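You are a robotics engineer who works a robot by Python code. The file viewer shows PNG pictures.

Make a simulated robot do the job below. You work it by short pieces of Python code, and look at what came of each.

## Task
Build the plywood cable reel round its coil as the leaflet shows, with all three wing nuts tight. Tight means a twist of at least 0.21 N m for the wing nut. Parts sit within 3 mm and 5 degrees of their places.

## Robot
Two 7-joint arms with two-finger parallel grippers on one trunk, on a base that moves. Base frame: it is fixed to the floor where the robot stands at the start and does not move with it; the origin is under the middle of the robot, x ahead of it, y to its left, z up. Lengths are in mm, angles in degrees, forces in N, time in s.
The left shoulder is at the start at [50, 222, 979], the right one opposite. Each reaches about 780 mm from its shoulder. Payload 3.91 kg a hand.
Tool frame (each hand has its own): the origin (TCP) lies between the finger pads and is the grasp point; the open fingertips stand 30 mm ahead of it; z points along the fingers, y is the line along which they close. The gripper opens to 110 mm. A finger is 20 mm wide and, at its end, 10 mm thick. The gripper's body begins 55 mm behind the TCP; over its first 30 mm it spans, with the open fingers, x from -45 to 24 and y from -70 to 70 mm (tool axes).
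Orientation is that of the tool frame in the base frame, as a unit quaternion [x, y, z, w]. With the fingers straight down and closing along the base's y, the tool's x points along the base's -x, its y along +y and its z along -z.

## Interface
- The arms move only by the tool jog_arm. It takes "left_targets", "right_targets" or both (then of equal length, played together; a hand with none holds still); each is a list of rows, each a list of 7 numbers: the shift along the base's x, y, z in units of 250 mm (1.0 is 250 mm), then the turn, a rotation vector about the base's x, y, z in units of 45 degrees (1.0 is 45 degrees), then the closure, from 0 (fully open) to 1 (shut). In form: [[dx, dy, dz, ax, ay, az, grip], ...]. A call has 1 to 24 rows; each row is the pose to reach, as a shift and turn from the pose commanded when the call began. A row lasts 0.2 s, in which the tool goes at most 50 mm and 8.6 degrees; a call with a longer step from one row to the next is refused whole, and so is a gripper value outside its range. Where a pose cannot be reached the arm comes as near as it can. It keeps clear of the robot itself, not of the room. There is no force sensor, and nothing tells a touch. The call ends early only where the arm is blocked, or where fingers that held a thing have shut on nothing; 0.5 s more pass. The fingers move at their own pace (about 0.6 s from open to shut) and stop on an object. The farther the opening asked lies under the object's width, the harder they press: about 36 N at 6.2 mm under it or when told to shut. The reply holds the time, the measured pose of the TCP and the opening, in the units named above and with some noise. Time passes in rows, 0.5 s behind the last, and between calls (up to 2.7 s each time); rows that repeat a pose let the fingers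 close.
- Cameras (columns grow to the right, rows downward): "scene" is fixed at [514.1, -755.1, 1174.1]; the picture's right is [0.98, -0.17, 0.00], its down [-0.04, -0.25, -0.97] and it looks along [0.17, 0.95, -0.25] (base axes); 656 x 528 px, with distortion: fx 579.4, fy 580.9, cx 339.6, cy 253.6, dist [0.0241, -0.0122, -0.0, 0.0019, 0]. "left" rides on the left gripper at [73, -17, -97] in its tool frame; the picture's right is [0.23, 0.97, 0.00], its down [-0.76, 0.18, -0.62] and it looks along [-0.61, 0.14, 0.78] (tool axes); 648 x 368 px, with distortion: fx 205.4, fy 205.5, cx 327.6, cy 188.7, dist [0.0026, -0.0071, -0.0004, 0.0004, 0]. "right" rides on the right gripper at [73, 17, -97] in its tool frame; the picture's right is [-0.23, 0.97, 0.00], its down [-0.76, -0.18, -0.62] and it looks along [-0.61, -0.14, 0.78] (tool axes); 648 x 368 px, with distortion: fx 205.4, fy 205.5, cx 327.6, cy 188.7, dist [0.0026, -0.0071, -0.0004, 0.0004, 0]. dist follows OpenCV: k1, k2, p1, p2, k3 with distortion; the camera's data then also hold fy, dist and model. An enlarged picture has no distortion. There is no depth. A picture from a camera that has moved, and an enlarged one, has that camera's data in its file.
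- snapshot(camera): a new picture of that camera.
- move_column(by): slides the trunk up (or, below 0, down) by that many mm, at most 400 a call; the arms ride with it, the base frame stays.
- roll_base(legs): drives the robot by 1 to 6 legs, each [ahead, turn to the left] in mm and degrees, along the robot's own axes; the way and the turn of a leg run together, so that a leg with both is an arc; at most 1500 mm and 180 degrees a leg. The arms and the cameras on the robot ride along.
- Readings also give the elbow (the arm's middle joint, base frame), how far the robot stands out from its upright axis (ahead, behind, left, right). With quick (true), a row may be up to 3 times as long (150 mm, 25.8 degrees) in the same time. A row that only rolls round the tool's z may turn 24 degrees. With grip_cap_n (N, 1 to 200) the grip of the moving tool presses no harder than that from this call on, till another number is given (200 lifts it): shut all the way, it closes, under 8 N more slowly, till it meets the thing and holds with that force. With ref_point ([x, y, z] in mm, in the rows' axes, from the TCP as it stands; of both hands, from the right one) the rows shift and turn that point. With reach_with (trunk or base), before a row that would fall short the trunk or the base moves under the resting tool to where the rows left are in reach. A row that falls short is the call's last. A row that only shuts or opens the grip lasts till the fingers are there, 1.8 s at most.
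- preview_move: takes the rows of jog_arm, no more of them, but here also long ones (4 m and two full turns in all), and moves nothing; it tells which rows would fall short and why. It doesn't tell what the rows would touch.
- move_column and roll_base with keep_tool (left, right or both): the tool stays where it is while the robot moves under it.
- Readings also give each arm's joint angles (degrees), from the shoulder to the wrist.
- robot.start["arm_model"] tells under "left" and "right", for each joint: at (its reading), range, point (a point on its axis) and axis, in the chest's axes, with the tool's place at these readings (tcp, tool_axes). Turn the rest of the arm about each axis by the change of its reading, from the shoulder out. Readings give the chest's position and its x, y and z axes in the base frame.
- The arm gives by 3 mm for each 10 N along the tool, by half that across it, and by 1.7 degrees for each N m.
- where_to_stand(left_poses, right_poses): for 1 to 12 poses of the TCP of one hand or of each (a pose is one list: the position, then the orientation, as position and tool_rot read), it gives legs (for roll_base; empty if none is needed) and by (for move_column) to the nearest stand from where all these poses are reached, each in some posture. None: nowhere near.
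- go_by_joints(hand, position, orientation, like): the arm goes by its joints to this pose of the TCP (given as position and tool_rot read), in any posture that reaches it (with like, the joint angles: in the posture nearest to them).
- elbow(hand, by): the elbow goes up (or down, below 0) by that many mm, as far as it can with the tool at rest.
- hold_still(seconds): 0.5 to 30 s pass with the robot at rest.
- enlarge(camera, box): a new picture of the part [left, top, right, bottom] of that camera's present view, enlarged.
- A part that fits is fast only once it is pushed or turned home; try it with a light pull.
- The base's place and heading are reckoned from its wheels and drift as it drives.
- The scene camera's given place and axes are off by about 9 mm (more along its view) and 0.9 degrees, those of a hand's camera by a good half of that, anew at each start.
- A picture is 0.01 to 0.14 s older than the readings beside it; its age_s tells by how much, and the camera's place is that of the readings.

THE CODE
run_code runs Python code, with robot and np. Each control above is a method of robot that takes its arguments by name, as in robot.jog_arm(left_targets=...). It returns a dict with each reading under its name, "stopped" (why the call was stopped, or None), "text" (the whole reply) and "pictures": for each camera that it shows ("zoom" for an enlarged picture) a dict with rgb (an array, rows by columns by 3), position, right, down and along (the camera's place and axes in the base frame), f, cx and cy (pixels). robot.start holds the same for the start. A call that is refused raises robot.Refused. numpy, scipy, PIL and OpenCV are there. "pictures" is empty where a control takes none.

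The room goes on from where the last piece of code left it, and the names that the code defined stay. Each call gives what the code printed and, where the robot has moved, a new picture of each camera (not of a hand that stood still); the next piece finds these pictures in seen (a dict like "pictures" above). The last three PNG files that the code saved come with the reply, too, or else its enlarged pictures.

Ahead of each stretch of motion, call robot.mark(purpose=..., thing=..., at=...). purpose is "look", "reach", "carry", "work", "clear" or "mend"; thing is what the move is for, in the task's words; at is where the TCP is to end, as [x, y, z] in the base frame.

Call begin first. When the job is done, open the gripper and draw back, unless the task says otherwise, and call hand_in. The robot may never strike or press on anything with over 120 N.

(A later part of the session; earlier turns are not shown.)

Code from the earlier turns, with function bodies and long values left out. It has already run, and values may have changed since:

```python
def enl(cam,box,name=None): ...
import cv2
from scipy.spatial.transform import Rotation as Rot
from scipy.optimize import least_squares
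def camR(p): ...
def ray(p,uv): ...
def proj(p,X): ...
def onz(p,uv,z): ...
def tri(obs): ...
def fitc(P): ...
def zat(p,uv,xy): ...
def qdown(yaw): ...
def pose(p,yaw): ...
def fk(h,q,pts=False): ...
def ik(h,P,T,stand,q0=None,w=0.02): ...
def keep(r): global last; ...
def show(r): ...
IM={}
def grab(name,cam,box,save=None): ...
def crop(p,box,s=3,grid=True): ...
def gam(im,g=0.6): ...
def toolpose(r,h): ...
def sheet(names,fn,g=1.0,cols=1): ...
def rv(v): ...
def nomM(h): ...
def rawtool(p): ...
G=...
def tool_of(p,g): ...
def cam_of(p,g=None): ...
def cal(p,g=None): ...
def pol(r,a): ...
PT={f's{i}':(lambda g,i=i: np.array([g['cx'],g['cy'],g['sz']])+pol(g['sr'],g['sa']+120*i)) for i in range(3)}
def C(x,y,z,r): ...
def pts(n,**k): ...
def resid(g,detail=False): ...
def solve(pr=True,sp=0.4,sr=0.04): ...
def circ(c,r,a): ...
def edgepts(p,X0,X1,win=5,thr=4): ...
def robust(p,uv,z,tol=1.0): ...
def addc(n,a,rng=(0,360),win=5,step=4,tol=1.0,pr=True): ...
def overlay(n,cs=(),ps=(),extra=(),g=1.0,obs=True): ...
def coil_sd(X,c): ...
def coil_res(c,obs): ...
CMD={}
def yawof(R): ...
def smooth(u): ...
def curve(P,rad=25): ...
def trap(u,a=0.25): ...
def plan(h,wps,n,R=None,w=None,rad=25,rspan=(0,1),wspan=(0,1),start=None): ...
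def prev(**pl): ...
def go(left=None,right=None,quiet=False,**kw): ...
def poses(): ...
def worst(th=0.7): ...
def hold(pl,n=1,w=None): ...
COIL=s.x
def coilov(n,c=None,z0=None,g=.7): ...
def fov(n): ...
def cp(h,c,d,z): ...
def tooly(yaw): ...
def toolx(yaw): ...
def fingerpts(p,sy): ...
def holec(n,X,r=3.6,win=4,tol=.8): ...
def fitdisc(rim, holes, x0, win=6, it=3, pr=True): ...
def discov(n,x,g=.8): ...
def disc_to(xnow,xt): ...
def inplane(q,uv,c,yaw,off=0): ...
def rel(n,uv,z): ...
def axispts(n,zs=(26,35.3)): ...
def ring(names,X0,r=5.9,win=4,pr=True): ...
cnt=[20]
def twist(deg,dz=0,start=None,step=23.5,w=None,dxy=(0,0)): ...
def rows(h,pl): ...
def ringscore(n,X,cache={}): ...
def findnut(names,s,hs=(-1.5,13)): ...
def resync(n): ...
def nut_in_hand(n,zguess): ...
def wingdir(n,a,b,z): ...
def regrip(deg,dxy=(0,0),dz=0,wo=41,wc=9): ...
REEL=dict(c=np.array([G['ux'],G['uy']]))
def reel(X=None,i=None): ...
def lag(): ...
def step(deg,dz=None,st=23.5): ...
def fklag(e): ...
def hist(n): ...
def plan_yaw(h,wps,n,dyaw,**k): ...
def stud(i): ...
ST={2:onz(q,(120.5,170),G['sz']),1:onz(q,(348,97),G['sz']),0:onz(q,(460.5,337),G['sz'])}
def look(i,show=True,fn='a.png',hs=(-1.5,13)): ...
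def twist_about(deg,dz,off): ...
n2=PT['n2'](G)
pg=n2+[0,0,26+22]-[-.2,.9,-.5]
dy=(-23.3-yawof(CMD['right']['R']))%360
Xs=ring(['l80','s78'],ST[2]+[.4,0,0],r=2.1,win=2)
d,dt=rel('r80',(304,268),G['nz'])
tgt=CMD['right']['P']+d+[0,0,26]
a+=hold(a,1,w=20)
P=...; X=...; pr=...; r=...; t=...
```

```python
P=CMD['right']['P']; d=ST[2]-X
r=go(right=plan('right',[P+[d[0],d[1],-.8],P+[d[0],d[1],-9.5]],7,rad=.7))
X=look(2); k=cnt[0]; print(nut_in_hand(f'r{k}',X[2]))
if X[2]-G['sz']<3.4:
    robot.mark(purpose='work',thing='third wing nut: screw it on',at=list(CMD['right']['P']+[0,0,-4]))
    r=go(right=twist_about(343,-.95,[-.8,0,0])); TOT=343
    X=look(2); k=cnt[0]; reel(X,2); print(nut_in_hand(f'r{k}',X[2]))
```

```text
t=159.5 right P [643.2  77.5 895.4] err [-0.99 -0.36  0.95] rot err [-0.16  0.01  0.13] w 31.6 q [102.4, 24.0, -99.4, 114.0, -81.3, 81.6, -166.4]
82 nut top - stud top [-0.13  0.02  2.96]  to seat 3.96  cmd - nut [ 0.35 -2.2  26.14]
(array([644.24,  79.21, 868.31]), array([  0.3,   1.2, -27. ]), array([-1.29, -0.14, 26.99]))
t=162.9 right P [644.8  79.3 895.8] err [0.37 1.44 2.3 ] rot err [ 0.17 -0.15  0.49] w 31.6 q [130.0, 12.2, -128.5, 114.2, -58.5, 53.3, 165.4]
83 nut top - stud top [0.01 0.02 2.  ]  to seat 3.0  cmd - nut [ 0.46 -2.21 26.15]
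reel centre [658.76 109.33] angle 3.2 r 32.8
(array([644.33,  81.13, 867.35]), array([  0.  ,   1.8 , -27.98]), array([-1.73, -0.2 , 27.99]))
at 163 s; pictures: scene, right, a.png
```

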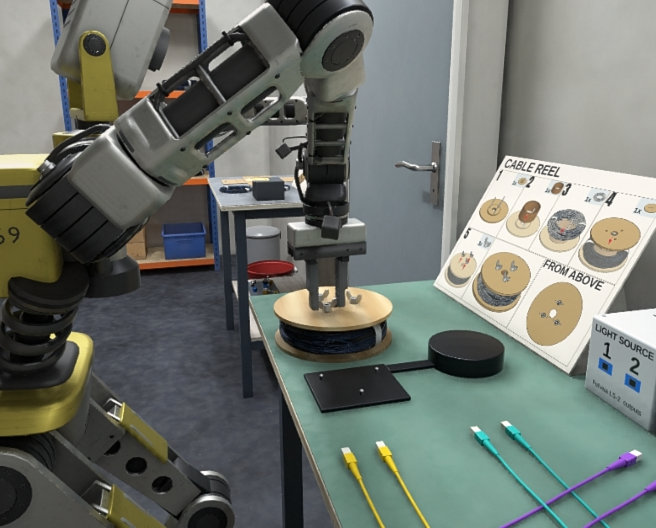

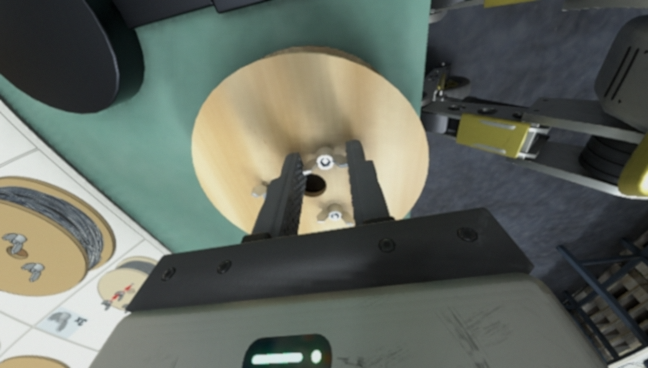

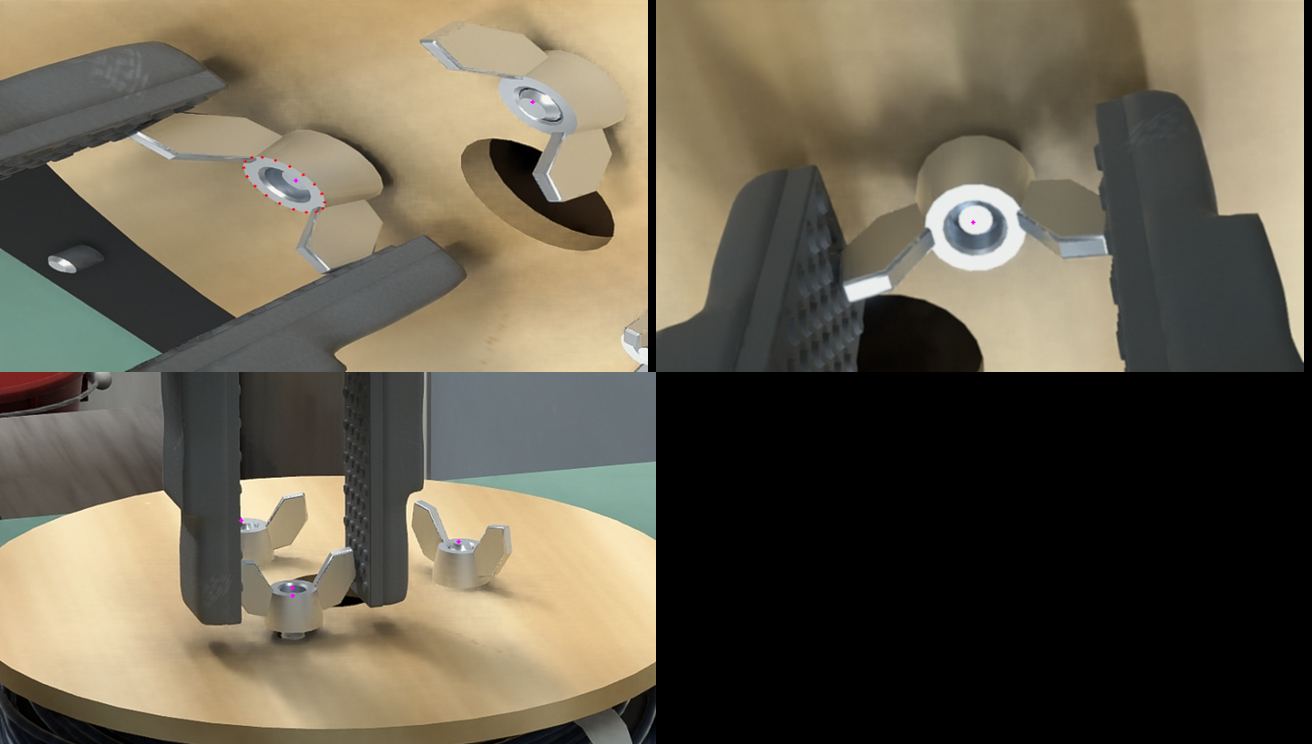

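```python
hist(1)
for S,dxy,dz in ((288,(-.1,.8),-.5),(345,(0,0),0),(345,(0,0),0)):
    r=regrip(S,dxy=dxy,dz=dz)
    if r['stopped'] or r['right_width']>16: break
    r=go(right=twist(S,-S/360)); TOT+=S
    X=look(2,hs=(-2,3)); k=cnt[0]; reel(X,2)
    if r['stopped'] or abs((X[2]-G['sz'])-(3-TOT/360))>.7: print('check'); break
print(TOT,nut_in_hand(f'r{k}',X[2]))
```

```text
98 fk [ 0.14 -0.13  0.44] [-1.26  0.59  0.87] read [ 0.17 -0.15  0.49] 31.6
t=167.5 right P [643.8  80.3 892.5] err [-0.53  1.64 -0.5 ] rot err [-0.11 -0.03  0.18] w 13.4 q [104.7, 23.4, -102.5, 114.0, -80.1, 78.7, -111.9]
t=170.5 right P [643.8  80.1 892. ] err [-0.53  1.44 -0.2 ] rot err [ 0.17 -0.15 -0.16] w 13.1 q [129.0, 12.3, -128.0, 114.2, -59.8, 53.5, 166.9]
85 nut top - stud top [ 0.06 -0.45  1.32]  to seat 2.32  cmd - nut [ 0.31 -0.93 25.53]
reel centre [658.82 109.13] angle 3.4 r 33.0
t=175.5 right P [643.3  80.2 891.9] err [-1.03  1.54 -0.3 ] rot err [ 0.16 -0.01  0.24] w 13.7 q [102.3, 23.9, -100.1, 114.0, -81.6, 80.9, -168.5]
t=179.0 right P [643.3  79.7 889.7] err [-1.03  1.04 -1.55] rot err [-0.09  0.08  0.  ] w 13.7 q [128.2, 12.6, -127.5, 114.0, -60.5, 54.2, 167.2]
87 nut top - stud top [-0.01 -0.53  0.36]  to seat 1.36  cmd - nut [ 0.37 -0.86 25.53]
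reel centre [658.83 109.09] angle 3.3 r 33.1
t=184.0 right P [643.7  78.7 890.9] err [-0.63  0.04 -0.35] rot err [0.26 0.23 0.24] w 13.3 q [102.4, 23.8, -100.2, 113.9, -81.5, 80.7, -168.4]
t=187.4 right P [643.3  79.1 889.7] err [-1.03  0.44 -0.59] rot err [ 0.17 -0.15 -0.16] w 13.2 q [127.1, 13.6, -126.3, 114.2, -62.0, 55.2, 168.3]
89 nut top - stud top [-0.    0.4  -0.13]  to seat 0.87  cmd - nut [ 0.37 -1.79 25.07]
reel centre [658.93 109.08] angle 2.4 r 32.3
1321 (array([644.42,  79.18, 865.22]), array([  0.3 ,  -0.3 , -24.62]), array([ 0.45, -0.17, 24.62]))
at 187 s; pictures: scene, right, a.png
```

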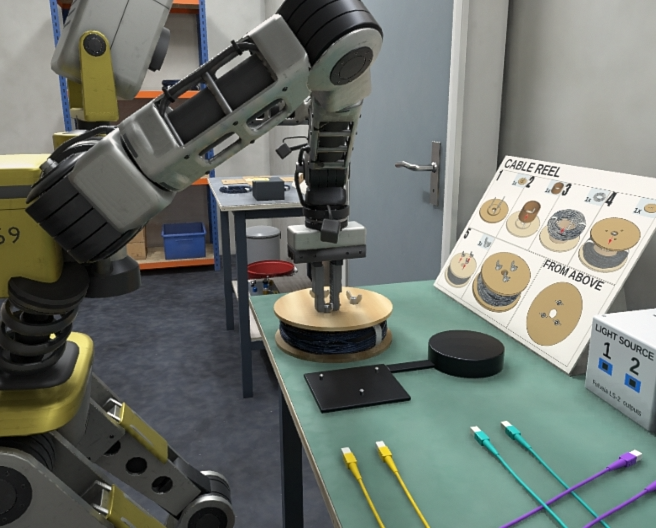

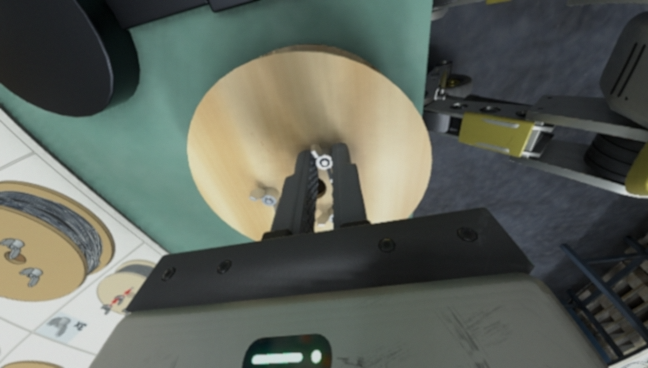

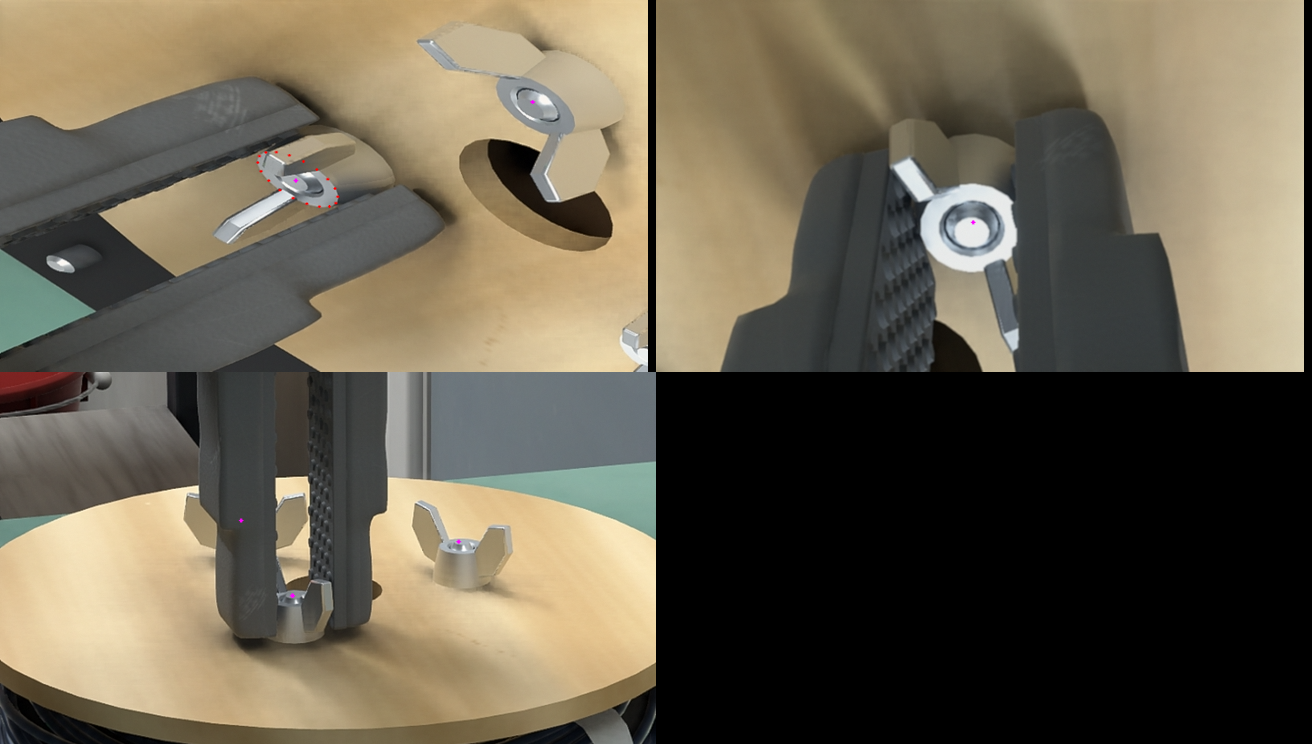

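```python
r=regrip(170,dz=.5,wc=6); hist(1)
if not r['stopped'] and r['right_width']<17:
    for d,dz in ((105,-2.3),(42,-.4),(19,0)):
        l,m,r=step(d,dz=dz); hist(1)
        if l>1.0 or m>1.2 or r['stopped']: break
X=look(2,hs=(-2,0))
grab('rA','right',[180,35,440,235])
```

```text
t=191.0 right P [643.4  78.7 889.5] err [-0.93  0.04 -1.29] rot err [-0.08 -0.08  0.03] w 13.3 q [110.7, 21.7, -109.1, 114.1, -76.4, 72.6, 5.3]
-92 fk [-0.11 -0.07  0.02] [-1.05  0.61 -0.65] read [-0.08 -0.08  0.03] 13.3
yaw 163 lag -0.09 w 13.3 q7 107.3 err [-1.13  0.44  0.71] reel centre [658.93 109.07]
163 fk [ 0.02  0.09 -0.11] [-0.78  0.88  1.21] read [ 0.02  0.11 -0.08] 13.3
yaw 121 lag 0.45 w 13.3 q7 146.7 err [-1.13  0.54  1.11] reel centre [658.93 109.06]
121 fk [ 0.13 -0.12  0.46] [0.03 1.11 2.06] read [ 0.09 -0.31  0.48] 13.3
yaw 102 lag 0.94 w 13.4 q7 164.2 err [-1.13  0.34  1.11] reel centre [658.93 109.04]
102 fk [ 0.25 -0.16  0.88] [-0.3   0.79  2.16] read [ 0.34 -0.13  0.96] 13.4
94 nut top - stud top [ 0.07  0.74 -0.19]  to seat 0.81  cmd - nut [ 0.3  -2.13 22.92]
at 194 s; pictures: scene, right, a.png
```

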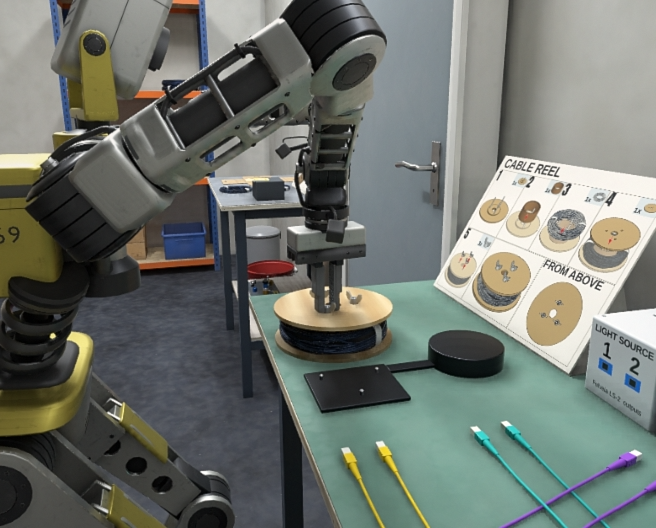

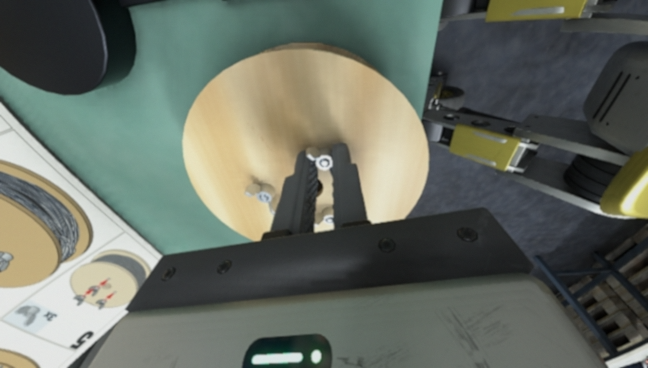

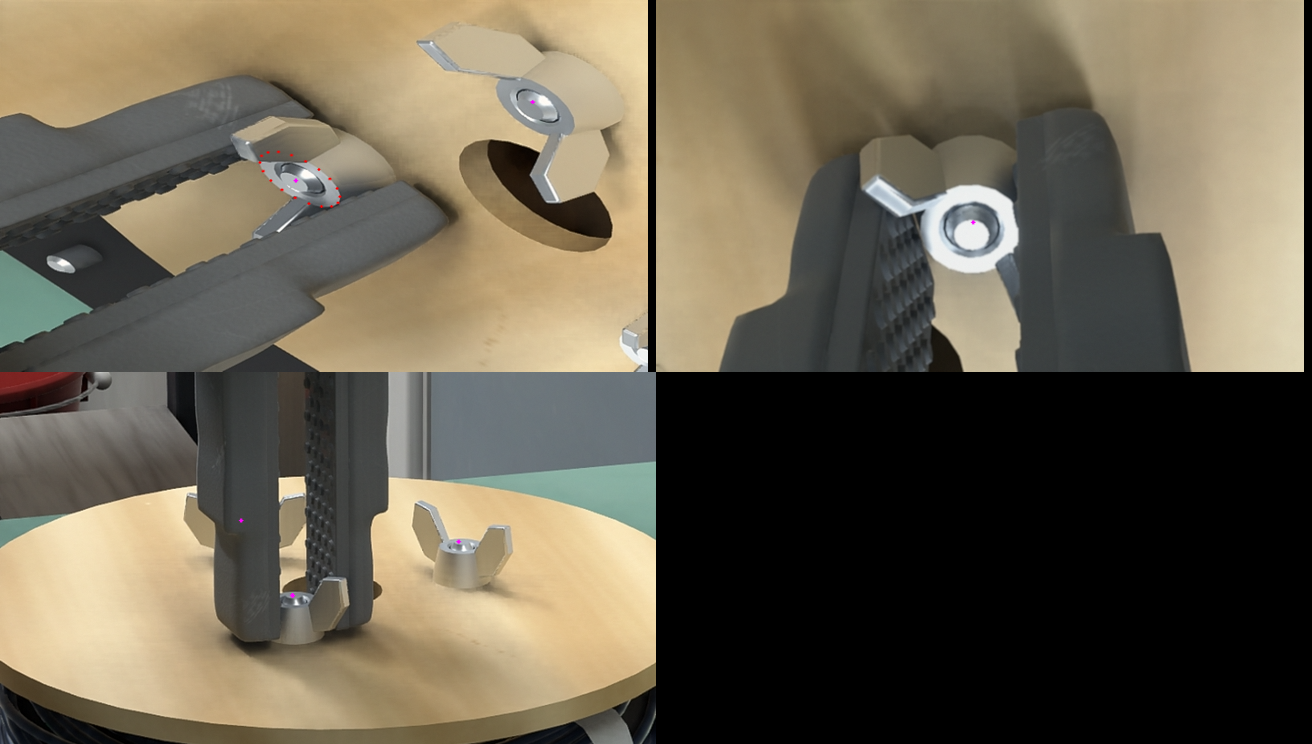

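```python
A=robot.snapshot(camera='right')['pictures']['right']
P=CMD['right']['P']
robot.mark(purpose='clear',thing='third wing nut and the finished reel',at=[620,-60,1010])
r=go(right=hold(CMD['right'],1,w=44)); hist(1); print('lag',lag())
B=robot.snapshot(camera='right')['pictures']['right']
ga,gb=[cv2.cvtColor(p['rgb'],cv2.COLOR_RGB2GRAY) for p in (A,B)]
m=np.zeros_like(ga); m[0:230,450:]=255; m[230:330,560:]=255
p0=cv2.goodFeaturesToTrack(ga,80,.02,6,mask=m); p1,st,_=cv2.calcOpticalFlowPyrLK(ga,gb,p0,None,winSize=(15,15),maxLevel=1)
ang=[]
for u,v in zip(p0[st[:,0]==1,0],p1[st[:,0]==1,0]):
    a=ray(A,u)[1]; b=ray(A,v)[1]; ang.append((np.degrees(np.arctan2(b[1],b[0])-np.arctan2(a[1],a[0]))+180)%360-180)
print('spring-back seen by the camera',np.median(ang),np.std(ang),len(ang))
```

```text
t=194.4 right P [643.8  79.3 887.5] err [-0.53  0.64 -0.59] rot err [-0.22 -0.27 -0.09] w 44.5 q [125.8, 13.9, -125.5, 114.2, -63.5, 56.3, 165.3]
102 fk [-0.23 -0.09 -0.13] [-0.72  0.16  0.23] read [-0.22 -0.27 -0.09] 44.5
lag -0.1725513618734958
spring-back seen by the camera 0.6787933558843804 0.2888466954210653 77
at 194 s; pictures: scene, right
```

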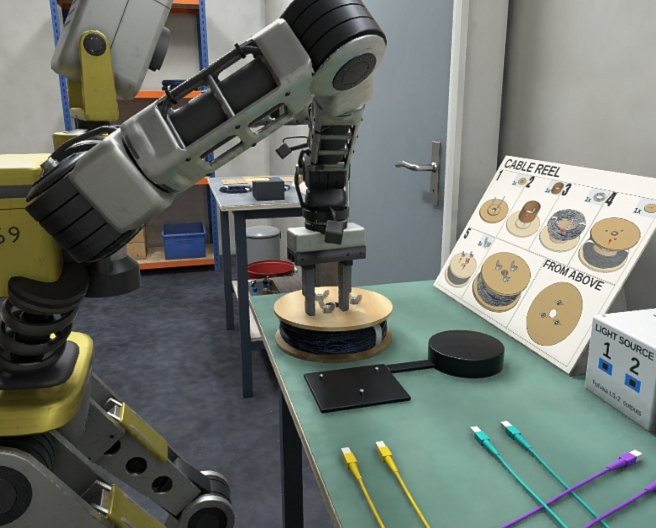

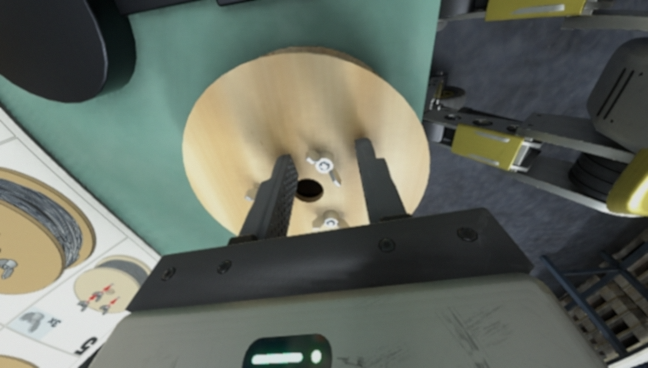

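```python
P=CMD['right']['P']
robot.mark(purpose='clear',thing='finished reel',at=[635,40,1020])
r=go(right=plan('right',[P+[0,0,55],[635,40,1020]],7,R=yawof(CMD['right']['R'])-25,w=100,rspan=(.3,1),wspan=(.45,1)))
grab('sF','scene',[262,265,404,379]); grab('sG','scene',[280,262,385,330]); grab('rF','right',[240,90,430,230])
for n,b in (('lF',[0,35,215,215]),('lG',[28,112,142,185])):
    grab(n,'left',b); IM[n]['pose']=IM['l19']['pose']; IM[n]['TP']=IM['l19']['TP']
reel()
q=cal('sF'); a=np.arange(195,335,3.); c3=np.r_[REEL['c'],G['fz']]
uv=edgepts(q,circ(c3,95,a),circ(c3,95,a+.1),4); Xs=np.array([onz(q,u,G['fz'])[:2] for u in uv])
cb=least_squares(lambda c:np.linalg.norm(Xs-c,axis=1)-95,REEL['c'],loss='cauchy',f_scale=.3).x; print('lower flange',cb)
for i in range(3):
    Xn=ring(['lG','sG'],np.r_[cb,G['sz']-1.1]+pol(34,3+120*i),win=4); print(i,Xn[2]-G['sz'])
cc=np.r_[cb,COIL[2:]]
sheet([coilov('sF',cc,G['fz']),IM['sG']['rgb'],coilov('lF',cc,G['fz']),IM['rF']['rgb']],'a.png',cols=2)
```

```text
t=196.3 right P [ 633.7   40.6 1019.1] err [-1.3  0.6 -0.9] rot err [ 0.07 -0.09  0.23] w 100.3 q [149.5, 21.1, -127.5, 114.2, -39.9, 67.1, 172.2]
reel centre [658.93 109.05]
lower flange [659.57 109.7 ]
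ring [693.54 111.84 864.32] [(50, 0.34), (45, 0.18)]
0 -1.0327527900861924
ring [640.95 138.66 864.28] [(54, 0.28), (53, 0.26)]
1 -1.0712457865674878
ring [644.07  79.88 864.29] [(42, 0.26), (46, 0.3)]
2 -1.061093430411347
at 196 s; pictures: scene, right, a.png
```

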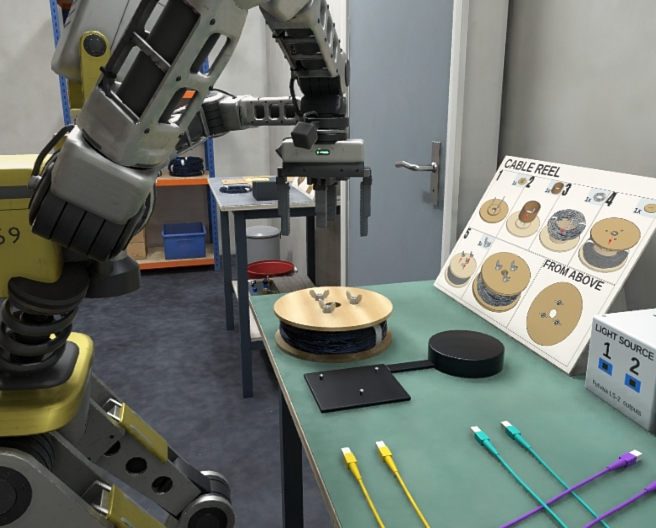

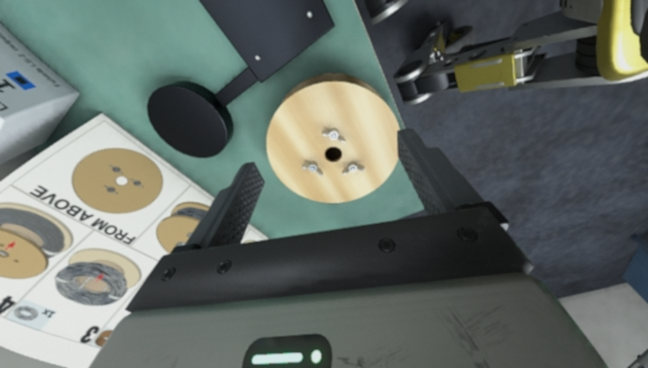

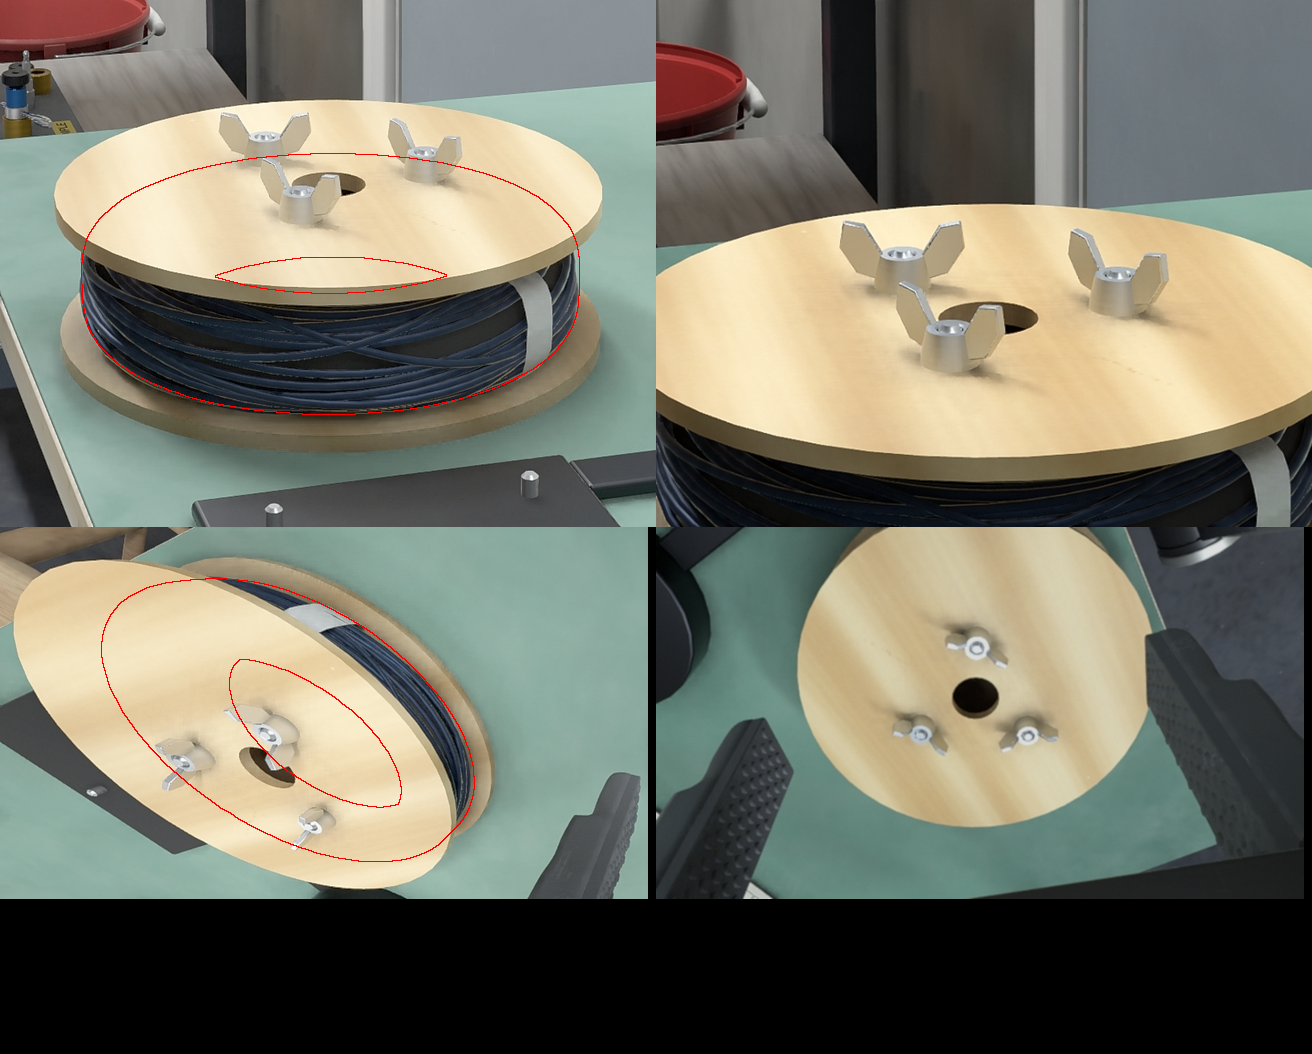

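Request:
hand_in()

```text
Handed in.
```

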